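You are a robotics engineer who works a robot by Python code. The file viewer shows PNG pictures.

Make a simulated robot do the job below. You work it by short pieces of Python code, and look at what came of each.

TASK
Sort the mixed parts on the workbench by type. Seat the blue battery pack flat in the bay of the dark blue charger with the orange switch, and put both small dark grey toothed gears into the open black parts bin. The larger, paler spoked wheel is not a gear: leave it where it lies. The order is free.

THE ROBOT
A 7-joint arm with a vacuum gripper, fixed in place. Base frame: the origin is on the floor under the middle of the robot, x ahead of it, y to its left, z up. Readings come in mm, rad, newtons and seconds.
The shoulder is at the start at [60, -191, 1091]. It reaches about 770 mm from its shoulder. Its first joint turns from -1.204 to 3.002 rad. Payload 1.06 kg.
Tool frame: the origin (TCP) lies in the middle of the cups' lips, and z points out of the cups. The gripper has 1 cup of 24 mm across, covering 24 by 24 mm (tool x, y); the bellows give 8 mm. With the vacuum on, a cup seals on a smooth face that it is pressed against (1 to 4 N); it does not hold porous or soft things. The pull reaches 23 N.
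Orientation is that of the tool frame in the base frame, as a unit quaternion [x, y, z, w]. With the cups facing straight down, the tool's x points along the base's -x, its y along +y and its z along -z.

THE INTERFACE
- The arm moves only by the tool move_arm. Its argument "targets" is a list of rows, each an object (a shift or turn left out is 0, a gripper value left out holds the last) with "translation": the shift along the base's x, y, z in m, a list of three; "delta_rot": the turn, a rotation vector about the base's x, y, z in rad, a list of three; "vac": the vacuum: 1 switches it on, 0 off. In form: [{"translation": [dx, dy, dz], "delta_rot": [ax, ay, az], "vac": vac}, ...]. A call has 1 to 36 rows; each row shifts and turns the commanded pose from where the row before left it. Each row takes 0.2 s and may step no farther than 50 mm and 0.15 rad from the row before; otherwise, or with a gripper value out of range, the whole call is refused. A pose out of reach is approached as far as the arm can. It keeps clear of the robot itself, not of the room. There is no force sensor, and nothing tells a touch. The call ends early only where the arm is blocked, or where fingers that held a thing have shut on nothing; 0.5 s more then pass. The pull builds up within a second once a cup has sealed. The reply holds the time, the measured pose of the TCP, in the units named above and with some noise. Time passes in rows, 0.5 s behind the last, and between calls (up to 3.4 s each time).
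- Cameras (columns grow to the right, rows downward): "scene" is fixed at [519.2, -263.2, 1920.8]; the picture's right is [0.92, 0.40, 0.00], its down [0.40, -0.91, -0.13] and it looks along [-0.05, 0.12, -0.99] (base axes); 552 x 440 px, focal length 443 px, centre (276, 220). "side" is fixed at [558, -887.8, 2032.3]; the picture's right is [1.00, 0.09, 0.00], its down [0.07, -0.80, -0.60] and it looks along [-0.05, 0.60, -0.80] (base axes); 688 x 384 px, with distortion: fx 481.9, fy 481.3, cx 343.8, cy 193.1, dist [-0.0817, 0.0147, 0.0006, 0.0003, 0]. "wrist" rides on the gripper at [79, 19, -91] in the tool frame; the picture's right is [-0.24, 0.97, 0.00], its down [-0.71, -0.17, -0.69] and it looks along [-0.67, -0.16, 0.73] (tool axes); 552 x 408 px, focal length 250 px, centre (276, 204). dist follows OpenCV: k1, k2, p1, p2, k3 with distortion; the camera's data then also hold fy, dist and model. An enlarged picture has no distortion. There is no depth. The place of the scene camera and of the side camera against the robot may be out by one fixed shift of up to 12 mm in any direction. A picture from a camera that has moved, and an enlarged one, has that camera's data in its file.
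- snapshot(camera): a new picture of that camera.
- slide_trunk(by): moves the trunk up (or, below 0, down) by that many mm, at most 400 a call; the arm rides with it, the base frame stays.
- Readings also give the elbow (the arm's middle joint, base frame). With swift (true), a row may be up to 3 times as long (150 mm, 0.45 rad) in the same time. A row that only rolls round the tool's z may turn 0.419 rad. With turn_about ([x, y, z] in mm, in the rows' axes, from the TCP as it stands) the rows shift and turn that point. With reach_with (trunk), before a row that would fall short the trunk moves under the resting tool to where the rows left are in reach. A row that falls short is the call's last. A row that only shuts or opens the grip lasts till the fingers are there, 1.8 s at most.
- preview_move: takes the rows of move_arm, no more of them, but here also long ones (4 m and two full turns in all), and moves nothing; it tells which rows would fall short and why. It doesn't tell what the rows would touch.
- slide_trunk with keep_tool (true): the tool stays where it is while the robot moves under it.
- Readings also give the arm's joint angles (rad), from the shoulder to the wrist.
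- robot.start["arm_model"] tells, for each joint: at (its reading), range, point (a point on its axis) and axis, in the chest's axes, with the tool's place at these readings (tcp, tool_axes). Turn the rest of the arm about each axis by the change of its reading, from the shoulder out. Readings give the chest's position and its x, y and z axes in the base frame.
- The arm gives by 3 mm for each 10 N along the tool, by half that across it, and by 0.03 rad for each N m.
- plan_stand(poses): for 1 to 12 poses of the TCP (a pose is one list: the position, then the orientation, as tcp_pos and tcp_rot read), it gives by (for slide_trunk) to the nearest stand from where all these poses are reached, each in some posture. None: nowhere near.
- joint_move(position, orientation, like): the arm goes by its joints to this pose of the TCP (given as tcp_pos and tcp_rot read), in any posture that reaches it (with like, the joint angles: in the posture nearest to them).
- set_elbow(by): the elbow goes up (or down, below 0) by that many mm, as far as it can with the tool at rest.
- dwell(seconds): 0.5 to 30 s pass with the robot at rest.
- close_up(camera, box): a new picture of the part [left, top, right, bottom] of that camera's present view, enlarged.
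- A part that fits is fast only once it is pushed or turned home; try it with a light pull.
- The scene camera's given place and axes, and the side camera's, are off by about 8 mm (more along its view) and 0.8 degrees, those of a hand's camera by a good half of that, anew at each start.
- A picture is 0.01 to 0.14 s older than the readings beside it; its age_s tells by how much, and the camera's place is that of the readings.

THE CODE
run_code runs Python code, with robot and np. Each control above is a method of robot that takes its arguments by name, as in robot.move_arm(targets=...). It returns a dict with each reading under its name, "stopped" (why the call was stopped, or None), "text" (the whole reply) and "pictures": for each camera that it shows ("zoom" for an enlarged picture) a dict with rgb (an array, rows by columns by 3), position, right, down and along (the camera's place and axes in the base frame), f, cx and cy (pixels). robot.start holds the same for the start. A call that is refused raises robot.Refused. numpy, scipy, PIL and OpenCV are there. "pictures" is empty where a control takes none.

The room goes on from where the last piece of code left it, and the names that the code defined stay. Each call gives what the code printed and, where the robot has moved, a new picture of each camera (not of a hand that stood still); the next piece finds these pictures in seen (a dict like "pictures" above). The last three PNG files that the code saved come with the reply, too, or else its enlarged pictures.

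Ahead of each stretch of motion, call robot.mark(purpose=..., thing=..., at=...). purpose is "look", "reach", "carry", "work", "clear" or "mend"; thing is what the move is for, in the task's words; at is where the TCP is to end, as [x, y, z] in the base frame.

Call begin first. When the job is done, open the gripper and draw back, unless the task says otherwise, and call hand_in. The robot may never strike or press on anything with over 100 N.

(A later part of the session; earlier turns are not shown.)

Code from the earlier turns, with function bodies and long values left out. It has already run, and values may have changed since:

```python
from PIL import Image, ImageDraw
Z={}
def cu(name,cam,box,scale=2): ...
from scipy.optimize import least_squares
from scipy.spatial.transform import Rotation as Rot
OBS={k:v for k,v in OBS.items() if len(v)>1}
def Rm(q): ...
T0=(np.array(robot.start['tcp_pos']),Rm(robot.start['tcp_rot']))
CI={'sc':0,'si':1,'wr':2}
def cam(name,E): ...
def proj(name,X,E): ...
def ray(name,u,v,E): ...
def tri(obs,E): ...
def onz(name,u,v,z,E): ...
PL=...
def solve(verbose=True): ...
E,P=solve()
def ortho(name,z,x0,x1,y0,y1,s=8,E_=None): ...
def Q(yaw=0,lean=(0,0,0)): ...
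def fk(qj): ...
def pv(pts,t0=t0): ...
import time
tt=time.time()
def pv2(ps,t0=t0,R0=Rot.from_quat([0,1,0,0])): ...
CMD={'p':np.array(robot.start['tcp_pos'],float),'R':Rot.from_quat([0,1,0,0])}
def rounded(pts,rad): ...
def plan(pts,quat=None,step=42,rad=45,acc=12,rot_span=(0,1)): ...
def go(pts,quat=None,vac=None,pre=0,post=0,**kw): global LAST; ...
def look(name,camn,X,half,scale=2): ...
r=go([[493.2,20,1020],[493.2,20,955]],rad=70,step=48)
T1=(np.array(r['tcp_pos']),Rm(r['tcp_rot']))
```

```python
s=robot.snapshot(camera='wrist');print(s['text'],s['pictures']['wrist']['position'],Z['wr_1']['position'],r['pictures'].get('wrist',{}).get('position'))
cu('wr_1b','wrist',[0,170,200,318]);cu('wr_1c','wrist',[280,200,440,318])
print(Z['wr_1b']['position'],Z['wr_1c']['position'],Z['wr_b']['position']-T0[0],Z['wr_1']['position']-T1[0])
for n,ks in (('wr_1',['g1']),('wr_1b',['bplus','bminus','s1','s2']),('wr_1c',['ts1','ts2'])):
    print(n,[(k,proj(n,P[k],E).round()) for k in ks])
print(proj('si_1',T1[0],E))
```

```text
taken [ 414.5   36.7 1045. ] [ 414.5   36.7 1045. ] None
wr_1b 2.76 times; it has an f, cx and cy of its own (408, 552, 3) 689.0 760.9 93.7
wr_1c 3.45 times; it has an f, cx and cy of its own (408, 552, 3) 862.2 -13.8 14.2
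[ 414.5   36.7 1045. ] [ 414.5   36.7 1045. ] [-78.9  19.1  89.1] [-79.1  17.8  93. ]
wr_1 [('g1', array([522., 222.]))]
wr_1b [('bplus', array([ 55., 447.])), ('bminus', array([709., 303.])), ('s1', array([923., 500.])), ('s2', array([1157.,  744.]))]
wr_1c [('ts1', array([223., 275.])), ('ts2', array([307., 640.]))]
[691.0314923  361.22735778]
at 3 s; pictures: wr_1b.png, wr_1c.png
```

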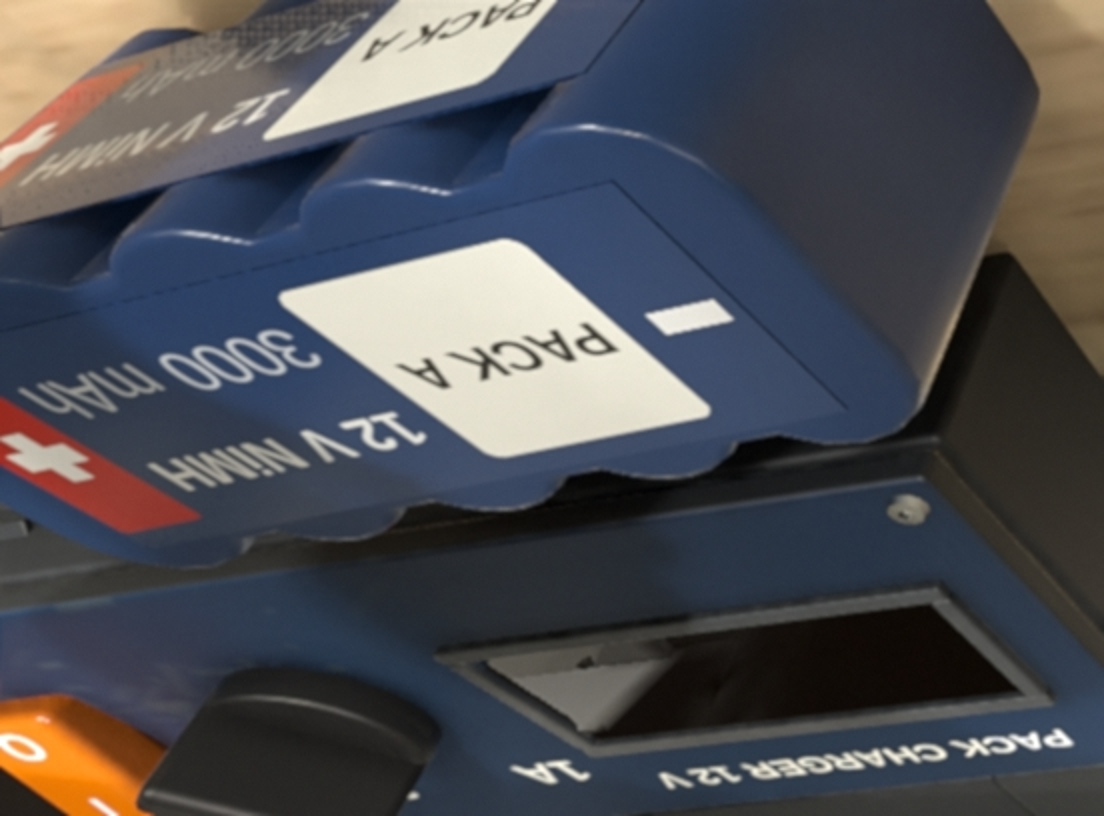

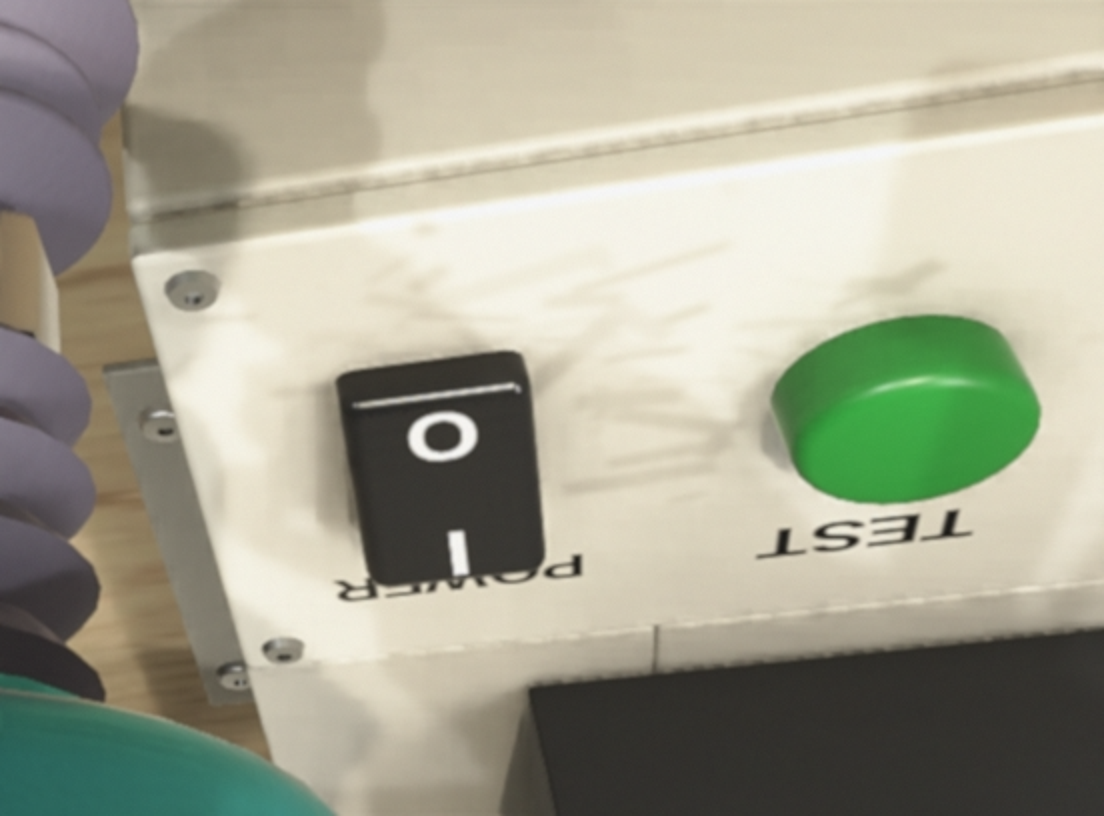

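```python
OBS['g1'].append(('wr_1',489,243)); OBS['bplus'].append(('wr_1b',47,457)); OBS['bminus'].append(('wr_1b',690,317)); OBS['s1'].append(('wr_1b',908,511))
OBS['bB'].append(('wr_1b',201,518)); OBS['bC'].append(('wr_1b',124,534))
OBS['ts1']+= [('wr_1c',192,293),('si_1',880,361)]; OBS['ts2']+=[('wr_1c',283,652),('si_1',1168,379)]; OBS['ts3'].append(('wr_1c',161,425))
OBS['tO']=[('sc_g1',766,423),('wr_g1',591,679),('wr_1c',442,436),('si_1',970,290)]
OBS['swO']=[('sc_g2',767,464),('si_c',472,556),('wr_c',171,366),('wr_1b',21,747)]
OBS['swI']=[('sc_g2',852,501),('si_c',539,554),('wr_c',205,430)]
ST={n:0 for n in Z if n[:2]=='wr'}; ST.update({'wr_1':1,'wr_1b':1,'wr_1c':1})
def camR(p):
    u,_,vt=np.linalg.svd(np.array([p['right'],p['down'],p['along']]).T); return u@vt
RTC=Rm([0,1,0,0]).T@camR(Z['wr_b'])   # camera axes in tool frame
def tool_of(name):
    p=Z[name]; R=camR(p)@RTC.T; return p['position']-R@np.array([79,19,-91.]),R
STP=[tool_of('wr_b'),tool_of('wr_1')]
RIM=[('sc_t',0,[(484,588),(678,584),(581,678),(510,650),(650,650)]),('si_t',0,[(623,538),(743,538),(683,575)]),('wr_t',0,[(342,262),(727,262),(535,125)]),
     ('si_1',1,[(636.5,350),(739.5,350),(688,387)]),('wr_1',1,[(295.5,575),(686,575),(490,437)])]
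def cam(name,E):
    p=Z[name]; e=E[CI[name[:2]]]; R=camR(p)
    c,R=p['position']+R@e[:3], R@Rot.from_rotvec(e[3:]).as_matrix()
    if name in ST and 3+ST[name]<len(E):
        d=E[3+ST[name]]; t=STP[ST[name]][0]; D=Rot.from_rotvec(d[3:]).as_matrix(); c=t+d[:3]+D@(c-t); R=D@R
    return c,R,p
def solve(show=None):
    keys=list(OBS); m=3+len(STP); E0=np.zeros((m,6)); E0[:min(m,len(E))]=E[:m]; N=6*m
    x0=np.concatenate([E0.ravel()]+[tri(OBS[k],E0) for k in keys])
    sig=np.array([[8,8,11,.01,.01,.01],[8,8,11,.01,.01,.01],[2.5,2.5,3.5,.006,.006,.006]]+[[1,1,1,.002,.002,.002]]*len(STP))
    def res(x):
        E=x[:N].reshape(m,6); P=dict(zip(keys,x[N:].reshape(-1,3))); r=[(E/sig).ravel()]; C={}
        for k in keys:
            for n,u,v in OBS[k]:
                if n not in C: C[n]=cam(n,E)
                c,R,p=C[n]; q=(P[k]-c)@R
                r.append((2*np.array([p['f']*q[0]/q[2]+p['cx'],p['f']*q[1]/q[2]+p['cy']])-[u,v])/(1.5 if n[:2]=='wr' else 1.0))
        for n,si,pts in RIM:
            t,R=STP[si]; t=t+E[3+si,:3]
            for u,v in pts:
                c,d=ray(n,u,v,E); X=c+d*((t-c)@R[:,2])/(d@R[:,2]); r.append([(np.linalg.norm(X-t)-12)/(0.15 if n[:2]=='wr' else 0.3)])
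        for g in PL:
            z=np.array([P[k][2] for k in g]); r.append((z-z.mean())/0.3)
        return np.concatenate(r)
    s=least_squares(res,x0,x_scale=np.concatenate([sig.ravel(),np.ones(len(x0)-N)*5]),loss='soft_l1',f_scale=2,max_nfev=30)
    En=s.x[:N].reshape(m,6); P=dict(zip(keys,s.x[N:].reshape(-1,3)))
    sd=np.sqrt(np.diag(np.linalg.inv(s.jac.T@s.jac)))
    print('cost',s.cost,len(s.fun)); print(np.round(En,4))
    for i,k in enumerate(keys):
        if show is None or k in show: print(k,np.round(P[k],1),np.round(sd[N+3*i:N+3+3*i],1),[round(float(np.linalg.norm(proj(n,P[k],En)-[u,v])),1) for n,u,v in OBS[k]])
    print('tool',[(STP[i][0]+En[3+i,:3]).round(1) for i in range(len(STP))])
    return En,P
E,P=solve()
```

```text
cost 44.09351430912085 294
[[  6.3145 -13.4409  13.0449  -0.0148   0.0046  -0.0009]
 [ -2.1304  -5.2001  23.3398   0.0009   0.002    0.0045]
 [  2.2747  -5.0165   5.7643  -0.0034  -0.0078  -0.0037]
 [  0.8688  -1.1844  -0.9169   0.0001  -0.0004   0.0002]
 [ -0.8308   0.732    1.1004  -0.0012  -0.      -0.0005]]
bplus [ 496.  -144.5  952.2] [1.2 1.1 1.1] [0.3, 0.6, 0.8, 0.5]
bminus [492.1 -62.  952.1] [1.  1.  1.1] [0.3, 0.6, 1.1, 0.3]
bA [ 481.9 -139.5  952.1] [1.2 1.1 1.1] [1.1, 1.8, 0.4]
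bB [ 509.1 -138.2  952.3] [1.2 1.1 1.1] [0.9, 0.7, 0.7, 0.4]
bC [ 509.9 -150.   952.3] [1.2 1.2 1.1] [0.2, 1.0, 0.3, 0.5]
bD [ 482.6 -151.2  952.1] [1.2 1.1 1.1] [0.6, 1.1, 0.5]
s1 [538.5 -70.1 942.7] [1.1 1.1 1.2] [0.5, 0.3, 1.1, 0.9]
s2 [607.6 -70.  942.6] [1.3 1.2 1.2] [0.4, 0.5]
s3 [ 538.1 -248.   942.5] [1.5 1.5 1.2] [0.2, 0.1, 0.8]
s4 [ 607.2 -248.   942.7] [1.7 1.6 1.2] [0.0, 0.3, 0.4]
cplus [ 657.  -236.3  941.8] [1.7 1.6 1.3] [0.3, 0.6, 1.6]
cminus [657.2 -81.9 941.7] [1.4 1.4 1.3] [0.7, 0.8]
g1 [493.2  17.8 915.8] [1.  0.9 1.2] [0.3, 0.6, 0.6, 0.6]
g2 [ 507.6 -213.4  915.8] [1.4 1.3 1.2] [0.4, 0.3, 0.8]
c1 [630.4 -99.4 941.5] [1.4 1.3 1.3] [0.7, 0.6]
c2 [683.4 -99.6 941.6] [1.5 1.5 1.3] [0.6, 0.6]
c3 [ 683.6 -218.6  941.3] [1.7 1.7 1.3] [0.7, 0.9, 1.0]
c4 [ 630.8 -218.5  941.5] [1.6 1.5 1.3] [0.6, 1.0, 0.9]
p1a [ 640.2 -118.5  920.4] [1.4 1.4 1.4] [0.6, 0.5]
p1b [ 674.2 -118.8  920.4] [1.5 1.5 1.4] [0.4, 0.7, 1.2]
p1c [ 674.3 -130.8  920.3] [1.5 1.5 1.4] [0.3, 0.7, 1.8]
p1d [ 640.1 -130.6  920.4] [1.5 1.4 1.4] [0.4, 0.4]
p2a [ 640.3 -187.7  920.4] [1.6 1.5 1.4] [0.2, 0.2]
p2b [ 673.8 -188.   920.4] [1.7 1.6 1.4] [0.1, 0.4, 0.8]
p2c [ 673.8 -199.8  920.3] [1.7 1.6 1.4] [0.6, 0.4, 0.8]
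p2d [ 640.1 -199.6  920.3] [1.6 1.5 1.4] [0.5, 0.4]
ts1 [538.5  28.6 942.8] [1.  1.  1.2] [0.6, 1.0, 0.7, 0.6]
ts2 [607.6  28.6 942.7] [1.2 1.1 1.2] [0.5, 0.9, 0.4, 0.5]
ts3 [614.4  15.9 905.7] [1.3 1.2 1.3] [0.6, 2.9, 0.9, 1.4]
wheel [ 512.9 -268.2  917.3] [1.6 1.5 1.5] [0.0, 0.0]
knot1 [ 515.  -179.9  902.9] [1.4 1.3 1.4] [0.2, 0.4]
knot2 [ 493.3 -297.5  902.8] [1.7 1.6 1.4] [0.1, 0.7]
cc [ 701.3 -252.6  941.4] [1.9 1.8 1.3] [1.2, 0.4, 1.8]
tO [559.1  48.5 947.5] [1.1 1.  1.2] [0.4, 1.2, 0.2, 0.5]
swO [ 558.7 -230.1  947.4] [1.5 1.4 1.2] [0.4, 0.4, 0.8, 0.9]
swI [ 575.2 -230.   950.6] [1.5 1.5 1.2] [0.7, 0.5, 1.2]
tool [array([ 335.4,   37.2, 1269.8]), array([492.7,  18.6, 955.1])]
at 3 s; pictures: none, as the robot has not moved
```

```python
CMD['p']=np.array([493.0,18.5,954.5])
robot.mark(purpose='reach',thing='first small dark grey toothed gear',at=[493.2,17.8,912])
r=go([[493.2,17.8,912]],vac=1,step=16,acc=6,post=1)
look('wr_2','wrist',[493,18,915],90);look('si_2','side',[493,20,930],57);print(tool_of('wr_2')[0])
```

```text
7 rows; cmd [493.2  17.8 912. ]
t: 4.7
tcp_pos: [495.0, 21.2, 912.3]
tcp_rot: [0.002, 1.0, 0.0, 0.0]
joint angles: [2.178, 0.243, -1.724, 1.648, 1.698, -1.442, 1.388]
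elbow: [360.2, -237.0, 1130.7]
joints allow a turn about the tool's z of: [1.571, -4.363]
trunk travel left (down, up): [-385.0, 107.0]
chest position: [40.4, -0.5, 1099.2]
chest axes: [[0.8937, 0.0, -0.4487], [0.0, 1.0, 0.0], [0.4487, 0.0, 0.8937]]
wr_2 3.07 times; it has an f, cx and cy of its own (408, 552, 3) 766.4 291.3 196.3
si_2 5.95 times; it has an f, cx and cy of its own (382, 688, 3) 2868.3 319.0 311.4
[495.34361387  18.30994377 912.7149854 ]
at 5 s; pictures: scene, wrist, side, wr_2.png, si_2.png
```

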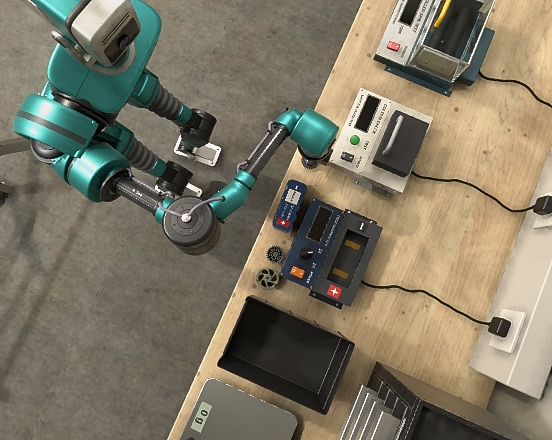

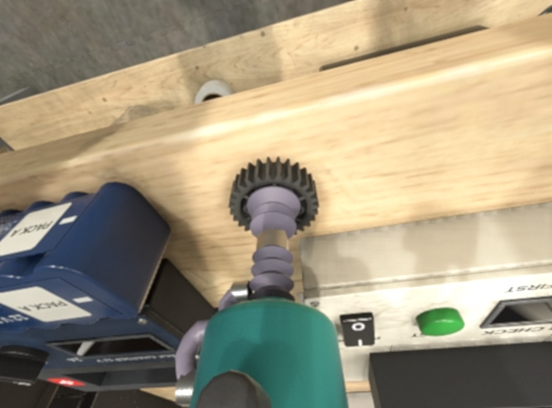

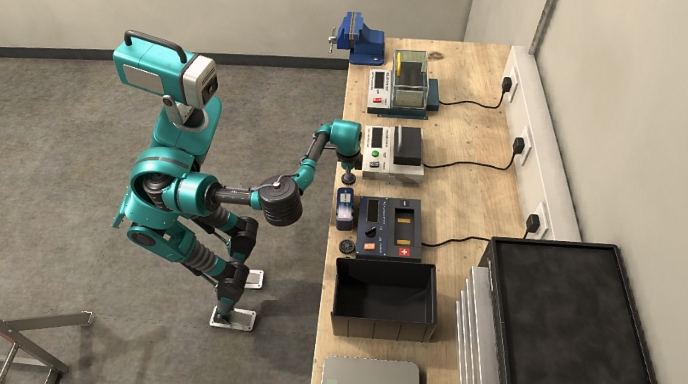

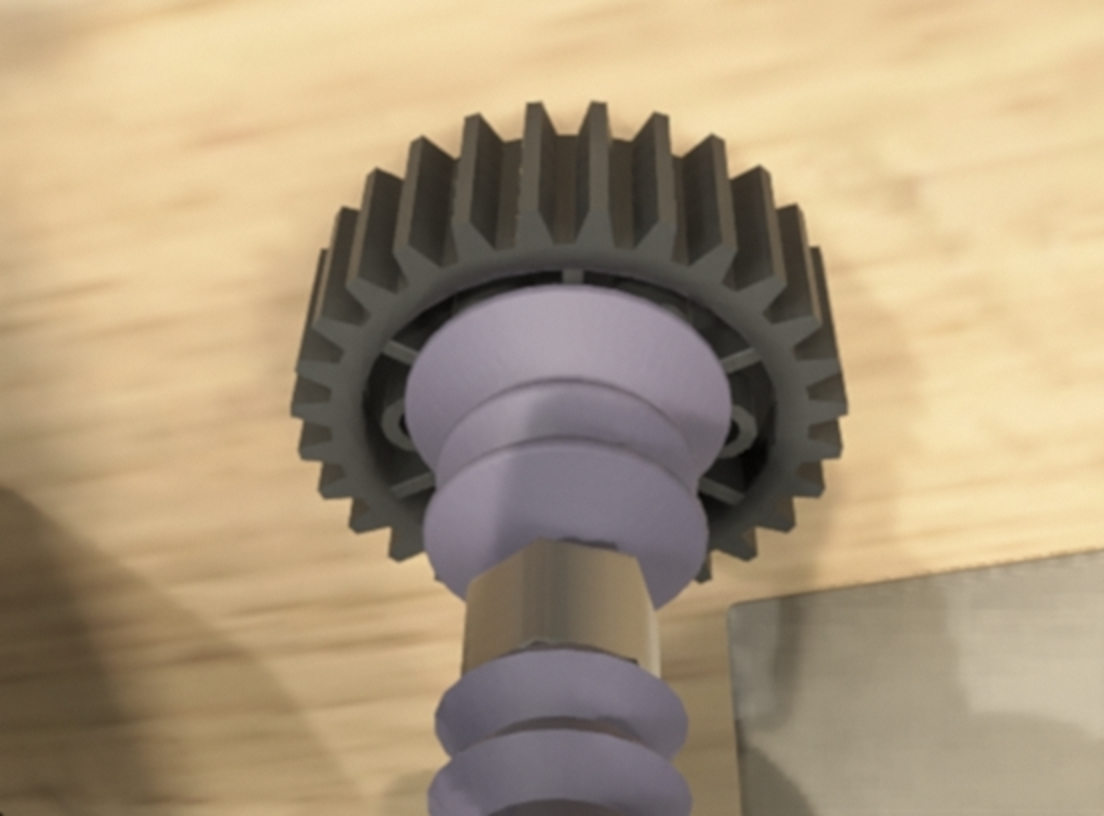

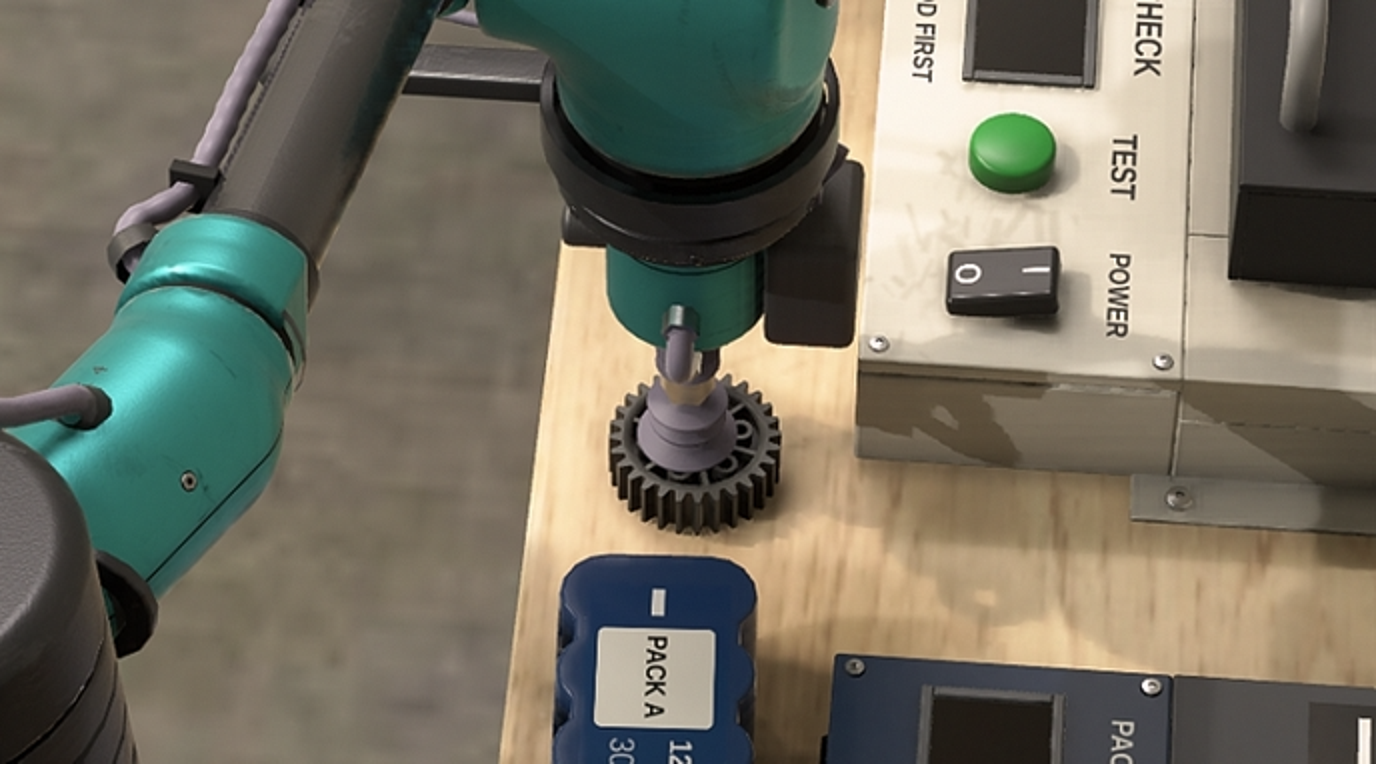

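```python
robot.mark(purpose='carry',thing='first small dark grey toothed gear',at=[590,-387,924])
r=go([[493.2,17.8,975]],step=30,acc=9)
look('wr_3','wrist',[493,18,975],90);look('si_3','side',[493,20,970],57);print(tool_of('wr_3')[0])
for nm,o in {'rim -x+y':[('sc_bin',293,95),('si_bin',265,88),('wr_bin',455,295)],'rim +x+y':[('sc_bin',952,385),('si_bin',974,140),('wr_bin',872,720)],'rim +x-y':[('sc_bin',773,830),('si_bin',990,572),('wr_bin',540,765)],'rim -x-y':[('sc_bin',103,525),('si_bin',222,513),('wr_bin',47,376)],'floor +x+y':[('sc_bin',864,355),('si_bin',903,318)],'front lip':[('sc_bin',143,447),('wr_bin',185,240)]}.items():
    X=tri(o,E); print(nm,X.round(1))
```

```text
5 rows; cmd [493.2  17.8 975. ]
t: 6.1
tcp_pos: [494.3, 19.3, 974.5]
tcp_rot: [0.001, 1.0, 0.0, -0.001]
joint angles: [2.279, 0.241, -1.655, 1.62, 1.806, -1.536, 1.365]
elbow: [352.3, -239.6, 1158.2]
joints allow a turn about the tool's z of: [2.094, -4.363]
trunk travel left (down, up): [-385.0, 107.0]
chest position: [40.7, -0.5, 1099.5]
chest axes: [[0.8938, 0.0, -0.4484], [0.0, 1.0, 0.0], [0.4484, 0.0, 0.8938]]
wr_3 3.07 times; it has an f, cx and cy of its own (408, 552, 3) 766.4 297.5 187.1
si_3 6.02 times; it has an f, cx and cy of its own (382, 688, 3) 2900.1 318.4 363.9
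[494.42360659  19.64603654 971.98275039]
rim -x+y [ 490.9 -313.5 1026.6]
rim +x+y [ 721.4 -313.3 1025.1]
rim +x-y [ 722.  -460.1 1024.5]
rim -x-y [ 491.6 -459.7 1024.5]
floor +x+y [ 714.  -323.3  912.7]
front lip [ 490.3 -444.8  970.9]
at 6 s; pictures: scene, wrist, side, wr_3.png, si_3.png
```

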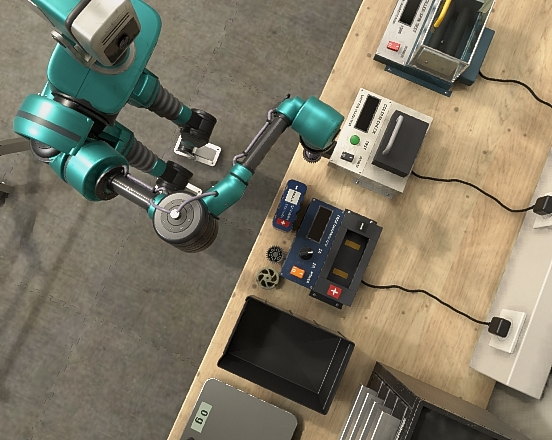

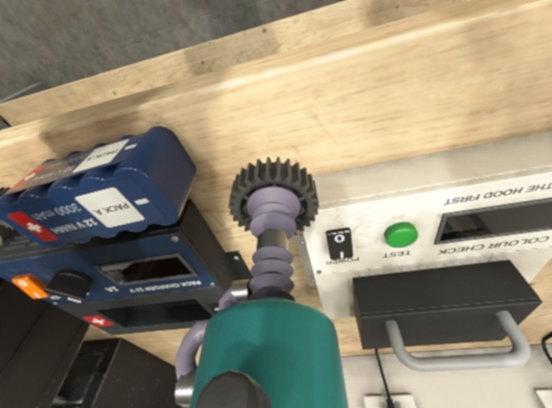

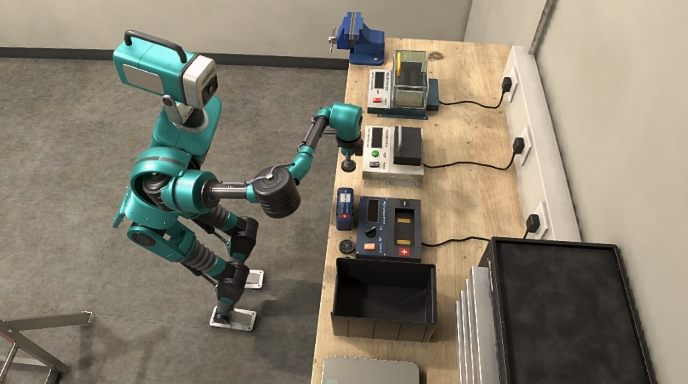

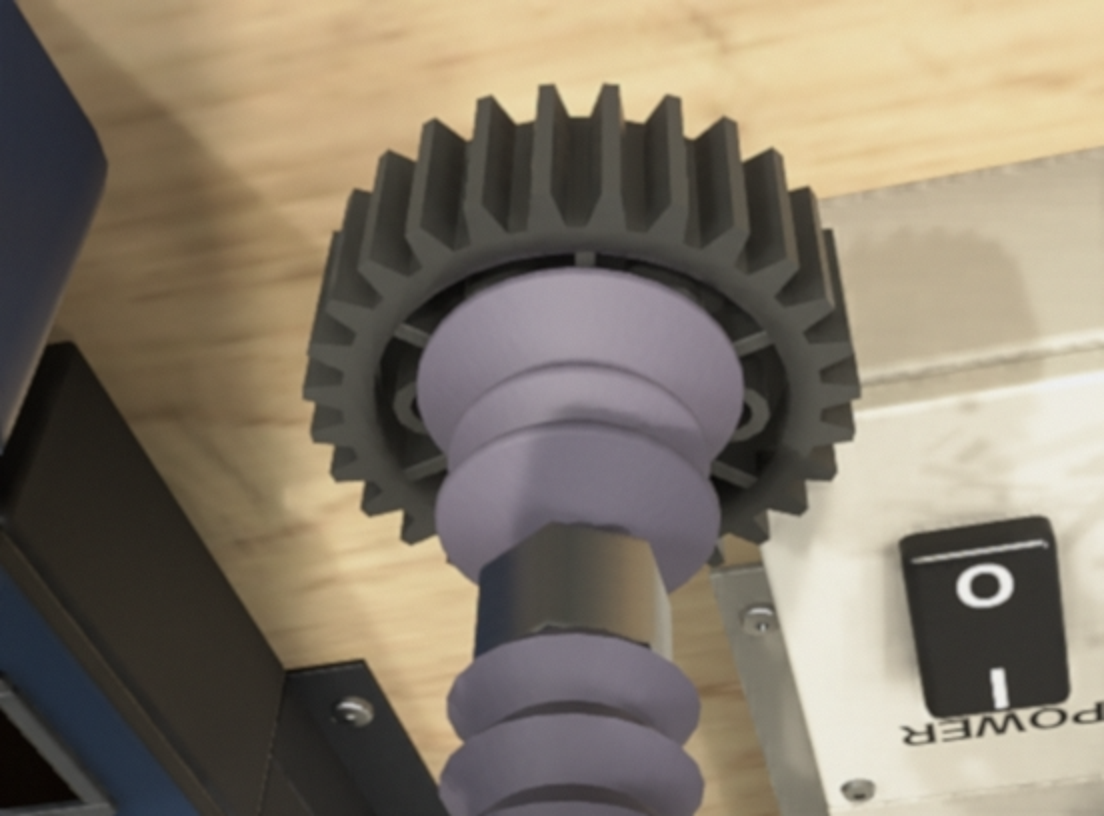

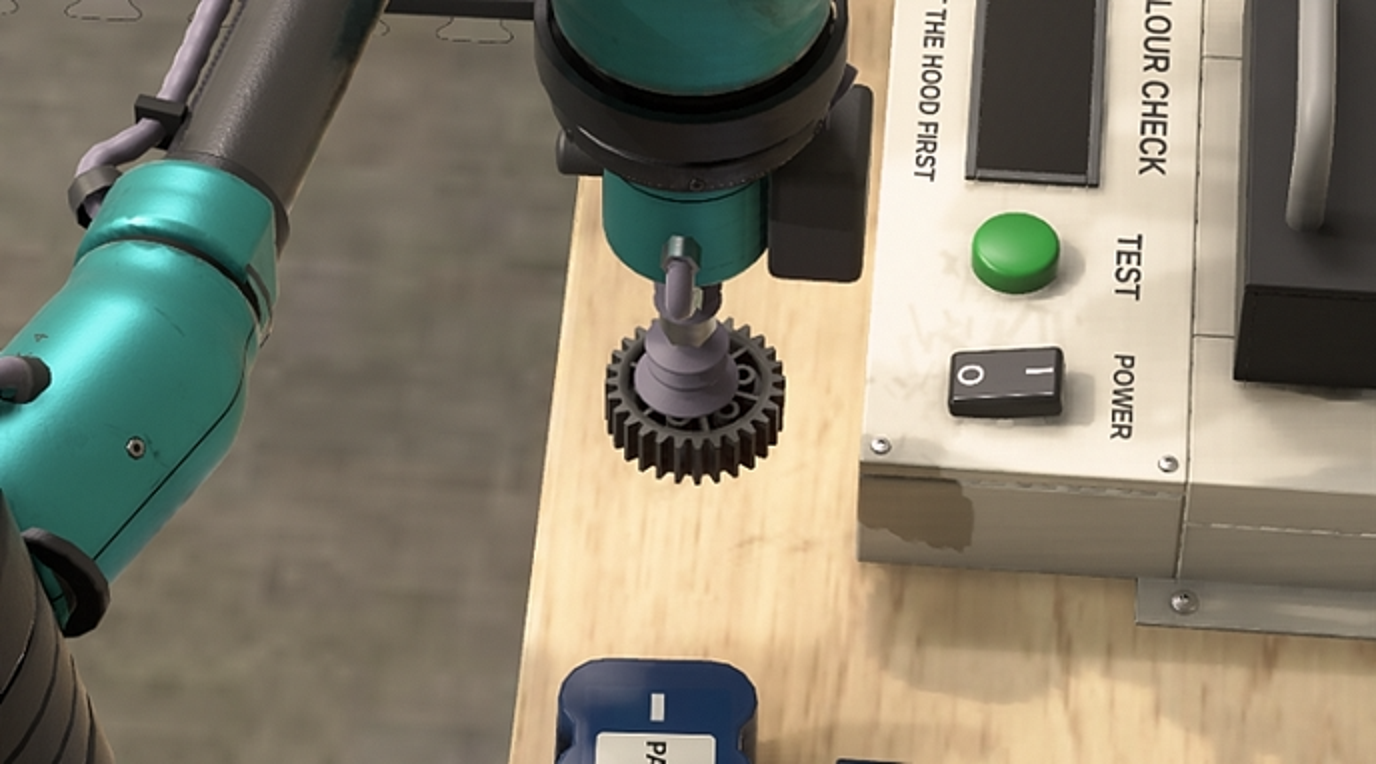

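```python
way=[[505,-40,1040],[560,-270,1078],[588,-390,1075],[588,-390,950]]
rows,X,_=plan(way,rad=55,step=46,acc=11);print(X.round())
r=go(way,rad=55,step=46,acc=11)
look('wr_4','wrist',[600,-390,930],200);look('si_4','side',[600,-390,960],90);look('sc_4','scene',[600,-390,960],80);print(tool_of('wr_4')[0])
```

```text
[[ 493.   18.  975.]
 [ 494.   13.  980.]
 [ 496.    2.  993.]
 [ 501.  -18. 1013.]
 [ 508.  -50. 1035.]
 [ 517.  -92. 1049.]
 [ 528. -136. 1056.]
 [ 539. -180. 1063.]
 [ 549. -224. 1070.]
 [ 560. -269. 1075.]
 [ 570. -313. 1077.]
 [ 580. -357. 1073.]
 [ 587. -387. 1042.]
 [ 588. -390. 1003.]
 [ 588. -390.  974.]
 [ 588. -390.  957.]
 [ 588. -390.  950.]]
16 rows; cmd [ 588. -390.  950.]
t: 9.7
tcp_pos: [589.2, -387.7, 949.1]
tcp_rot: [0.001, 1.0, 0.0, -0.001]
joint angles: [2.164, 0.756, -1.669, 1.03, 1.656, -1.611, 0.272]
elbow: [298.9, -377.5, 1120.8]
joints allow a turn about the tool's z of: [2.793, -3.142]
trunk travel left (down, up): [-385.0, 107.0]
chest position: [42.0, -0.6, 1100.8]
chest axes: [[0.8941, 0.0, -0.4478], [0.0, 1.0, 0.0], [0.4478, 0.0, 0.8941]]
wr_4 1.38 times; it has an f, cx and cy of its own (408, 552, 3) 344.9 276.0 214.3
si_4 3.74 times; it has an f, cx and cy of its own (382, 688, 3) 1801.1 206.3 -224.4
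sc_4 3.45 times; it has an f, cx and cy of its own (440, 552, 3) 1529.1 258.8 -223.3
[ 589.8852652  -388.6369534   948.28739533]
at 10 s; pictures: scene, wrist, side, wr_4.png, si_4.png, sc_4.png
```

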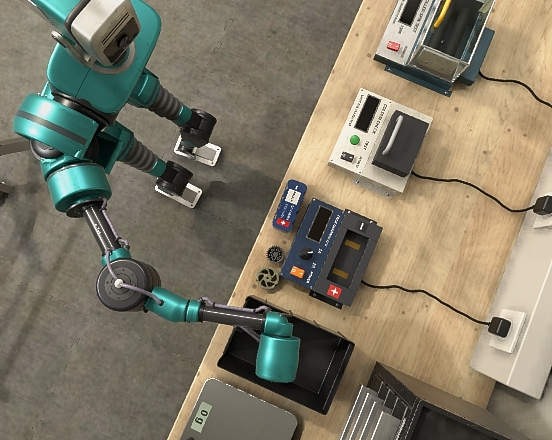

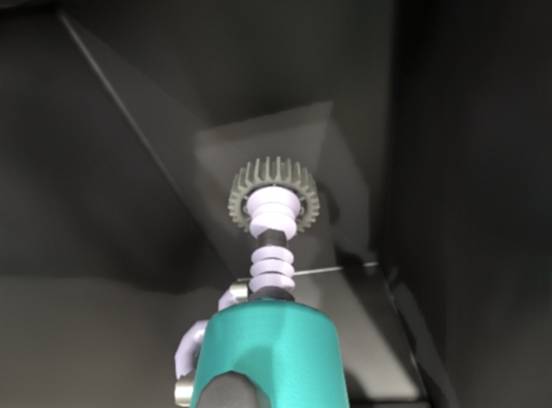

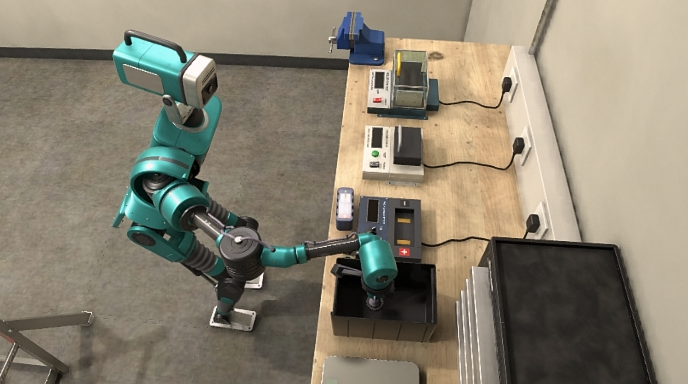

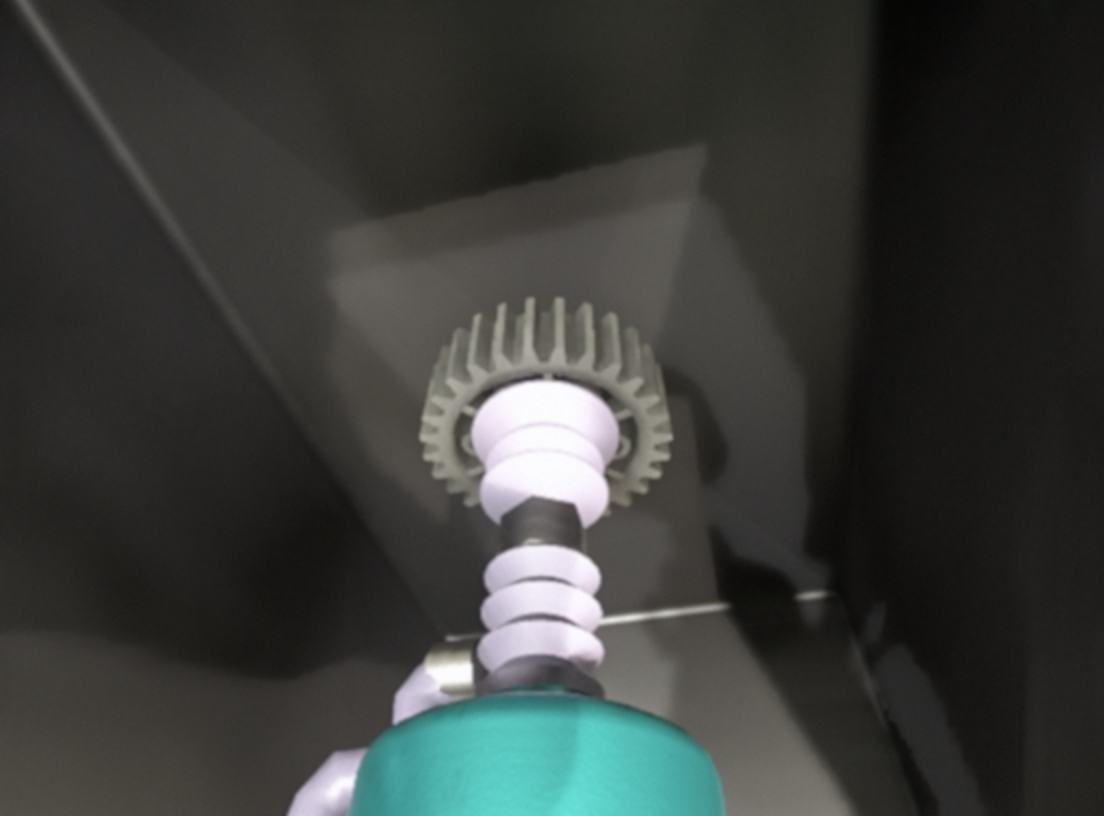

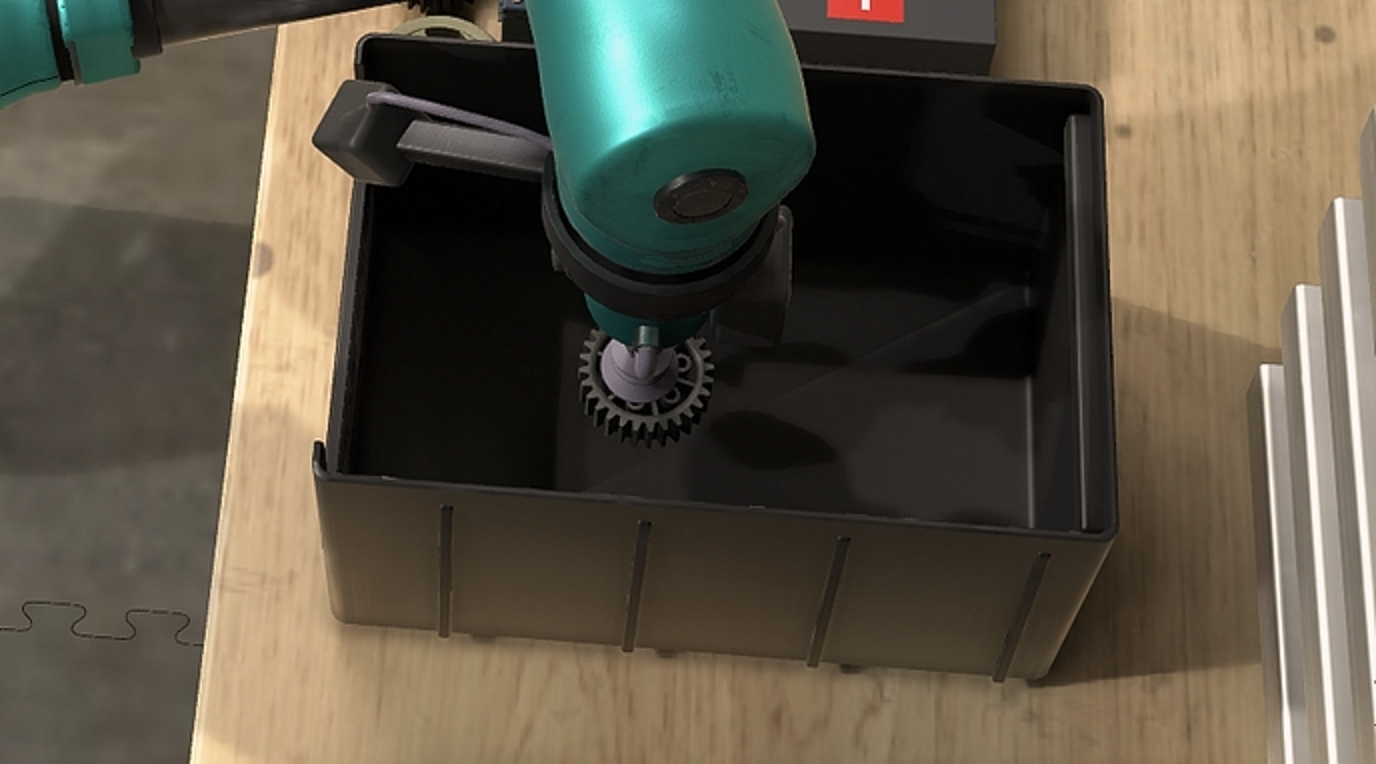

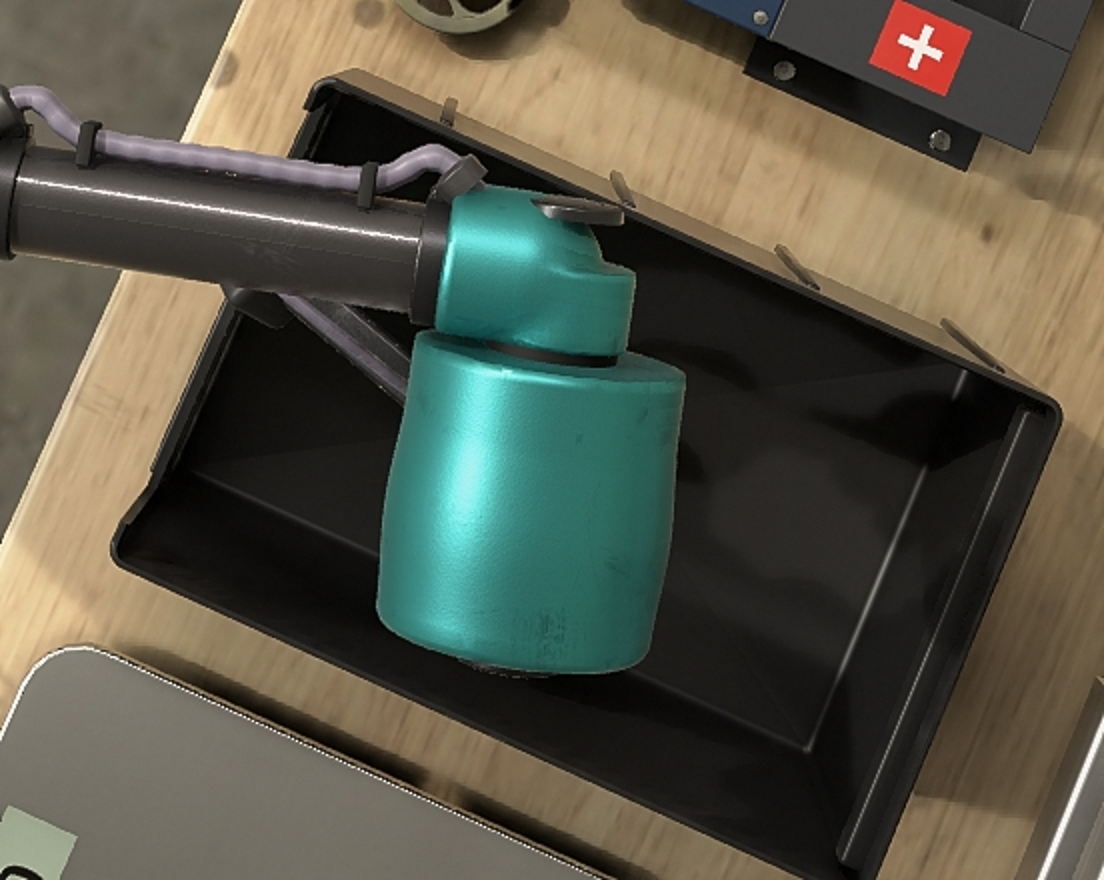

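```python
Z['wr_4f']=seen['wrist']
for o in ([('wr_4',830,595),('sc_4',963,370),('si_4',1028,287)],[('wr_4',447,638),('sc_4',808,750)],[('wr_4f',120,26),('sc_4',188,471)]):
    X=tri(o,E);print(X.round(1),[np.round(proj(n,X,E)-[u,v],0) for n,u,v in o])
# shadow corner on the floor
o=[('wr_4',705,145),('si_4',563,322)];X=tri(o,E);print(X.round(1),[np.round(proj(n,X,E)-[u,v],0) for n,u,v in o])
im=(255*(Z['si_4']['rgb']/255.)**.45).astype('u1');Image.fromarray(im).resize((1376,764),Image.BICUBIC).save('g.png')
```

```text
[ 714.5 -326.3  908.8] [array([ 6., -2.]), array([0., 6.]), array([-1.,  1.])]
[ 713.6 -453.9  908.4] [array([ 5., -0.]), array([-3.,  4.])]
[ 501.8 -452.   912.3] [array([ -9., -15.]), array([6., 3.])]
[ 560.8 -354.5  916.2] [array([0., 0.]), array([-0.,  0.])]
at 10 s; pictures: g.png
```

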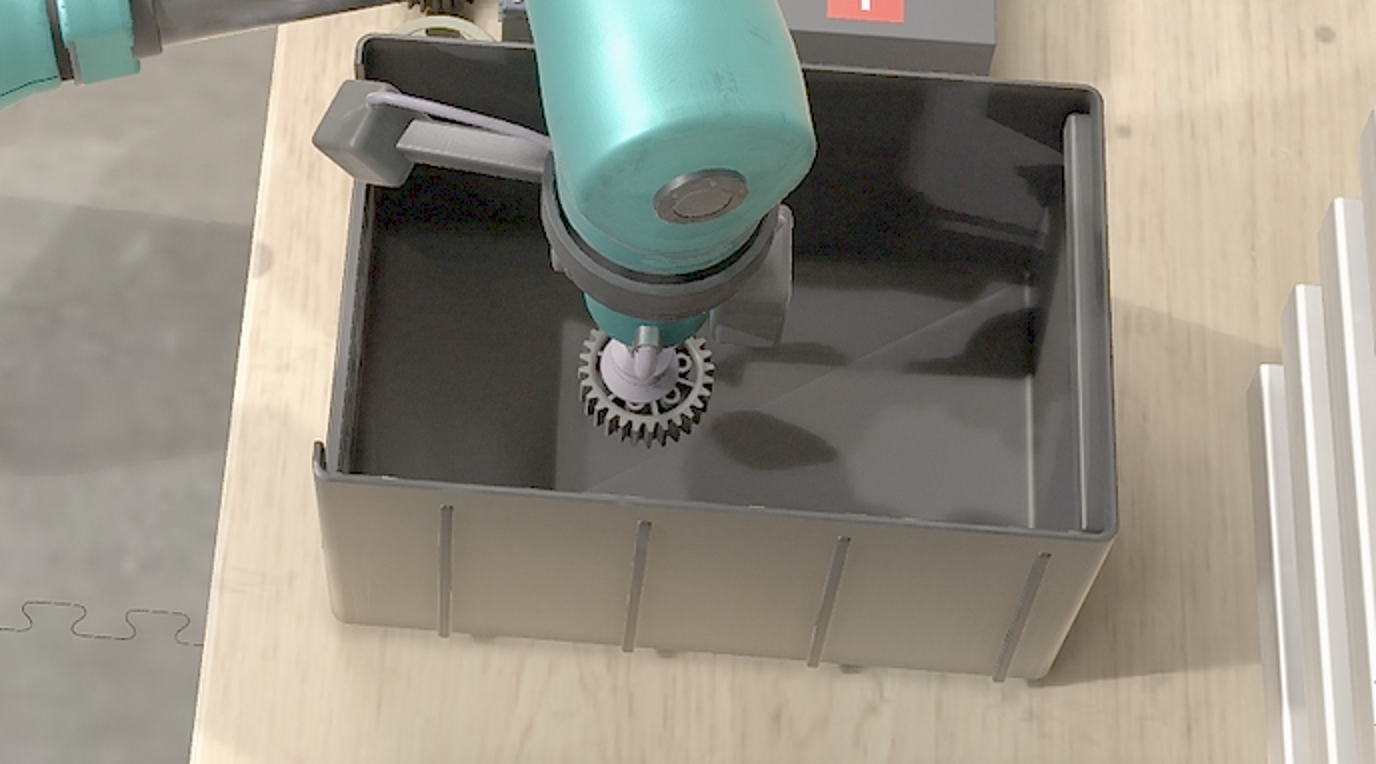

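```python
robot.mark(purpose='carry',thing='first small dark grey toothed gear',at=[588,-390,919.5])
r=go([[588,-390,919.5]],step=14,acc=6)
look('wr_5','wrist',[588,-390,920],90)
robot.mark(purpose='clear',thing='first small dark grey toothed gear',at=[588,-390,965])
r=go([[588,-390,965]],vac=0,pre=3,step=30,acc=9)
look('wr_6','wrist',[588,-390,925],90);look('si_6','side',[590,-390,930],57);
```

```text
5 rows; cmd [ 588.  -390.   919.5]
t: 11.1
tcp_pos: [589.3, -388.6, 919.3]
tcp_rot: [0.002, 1.0, 0.0, -0.001]
joint angles: [2.105, 0.764, -1.665, 1.045, 1.637, -1.557, 0.279]
elbow: [300.4, -378.0, 1104.3]
joints allow a turn about the tool's z of: [2.618, -3.142]
trunk travel left (down, up): [-385.0, 107.0]
chest position: [42.0, -0.6, 1100.8]
chest axes: [[0.8941, 0.0, -0.4478], [0.0, 1.0, 0.0], [0.4478, 0.0, 0.8941]]
wr_5 3.07 times; it has an f, cx and cy of its own (408, 552, 3) 766.4 300.5 193.3
8 rows; cmd [ 588. -390.  965.]
t: 13.4
tcp_pos: [589.8, -388.4, 964.5]
tcp_rot: [0.002, 1.0, 0.0, -0.001]
joint angles: [2.197, 0.744, -1.677, 1.009, 1.67, -1.637, 0.264]
elbow: [298.9, -375.1, 1126.1]
joints allow a turn about the tool's z of: [2.793, -3.142]
trunk travel left (down, up): [-385.0, 107.0]
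chest position: [41.9, -0.6, 1100.6]
chest axes: [[0.894, 0.0, -0.4481], [0.0, 1.0, 0.0], [0.4481, 0.0, 0.894]]
wr_6 3.07 times; it has an f, cx and cy of its own (408, 552, 3) 766.4 294.4 340.5
si_6 5.85 times; it has an f, cx and cy of its own (382, 688, 3) 2819.5 159.3 -486.9
at 13 s; pictures: scene, wrist, side, wr_5.png, wr_6.png, si_6.png
```

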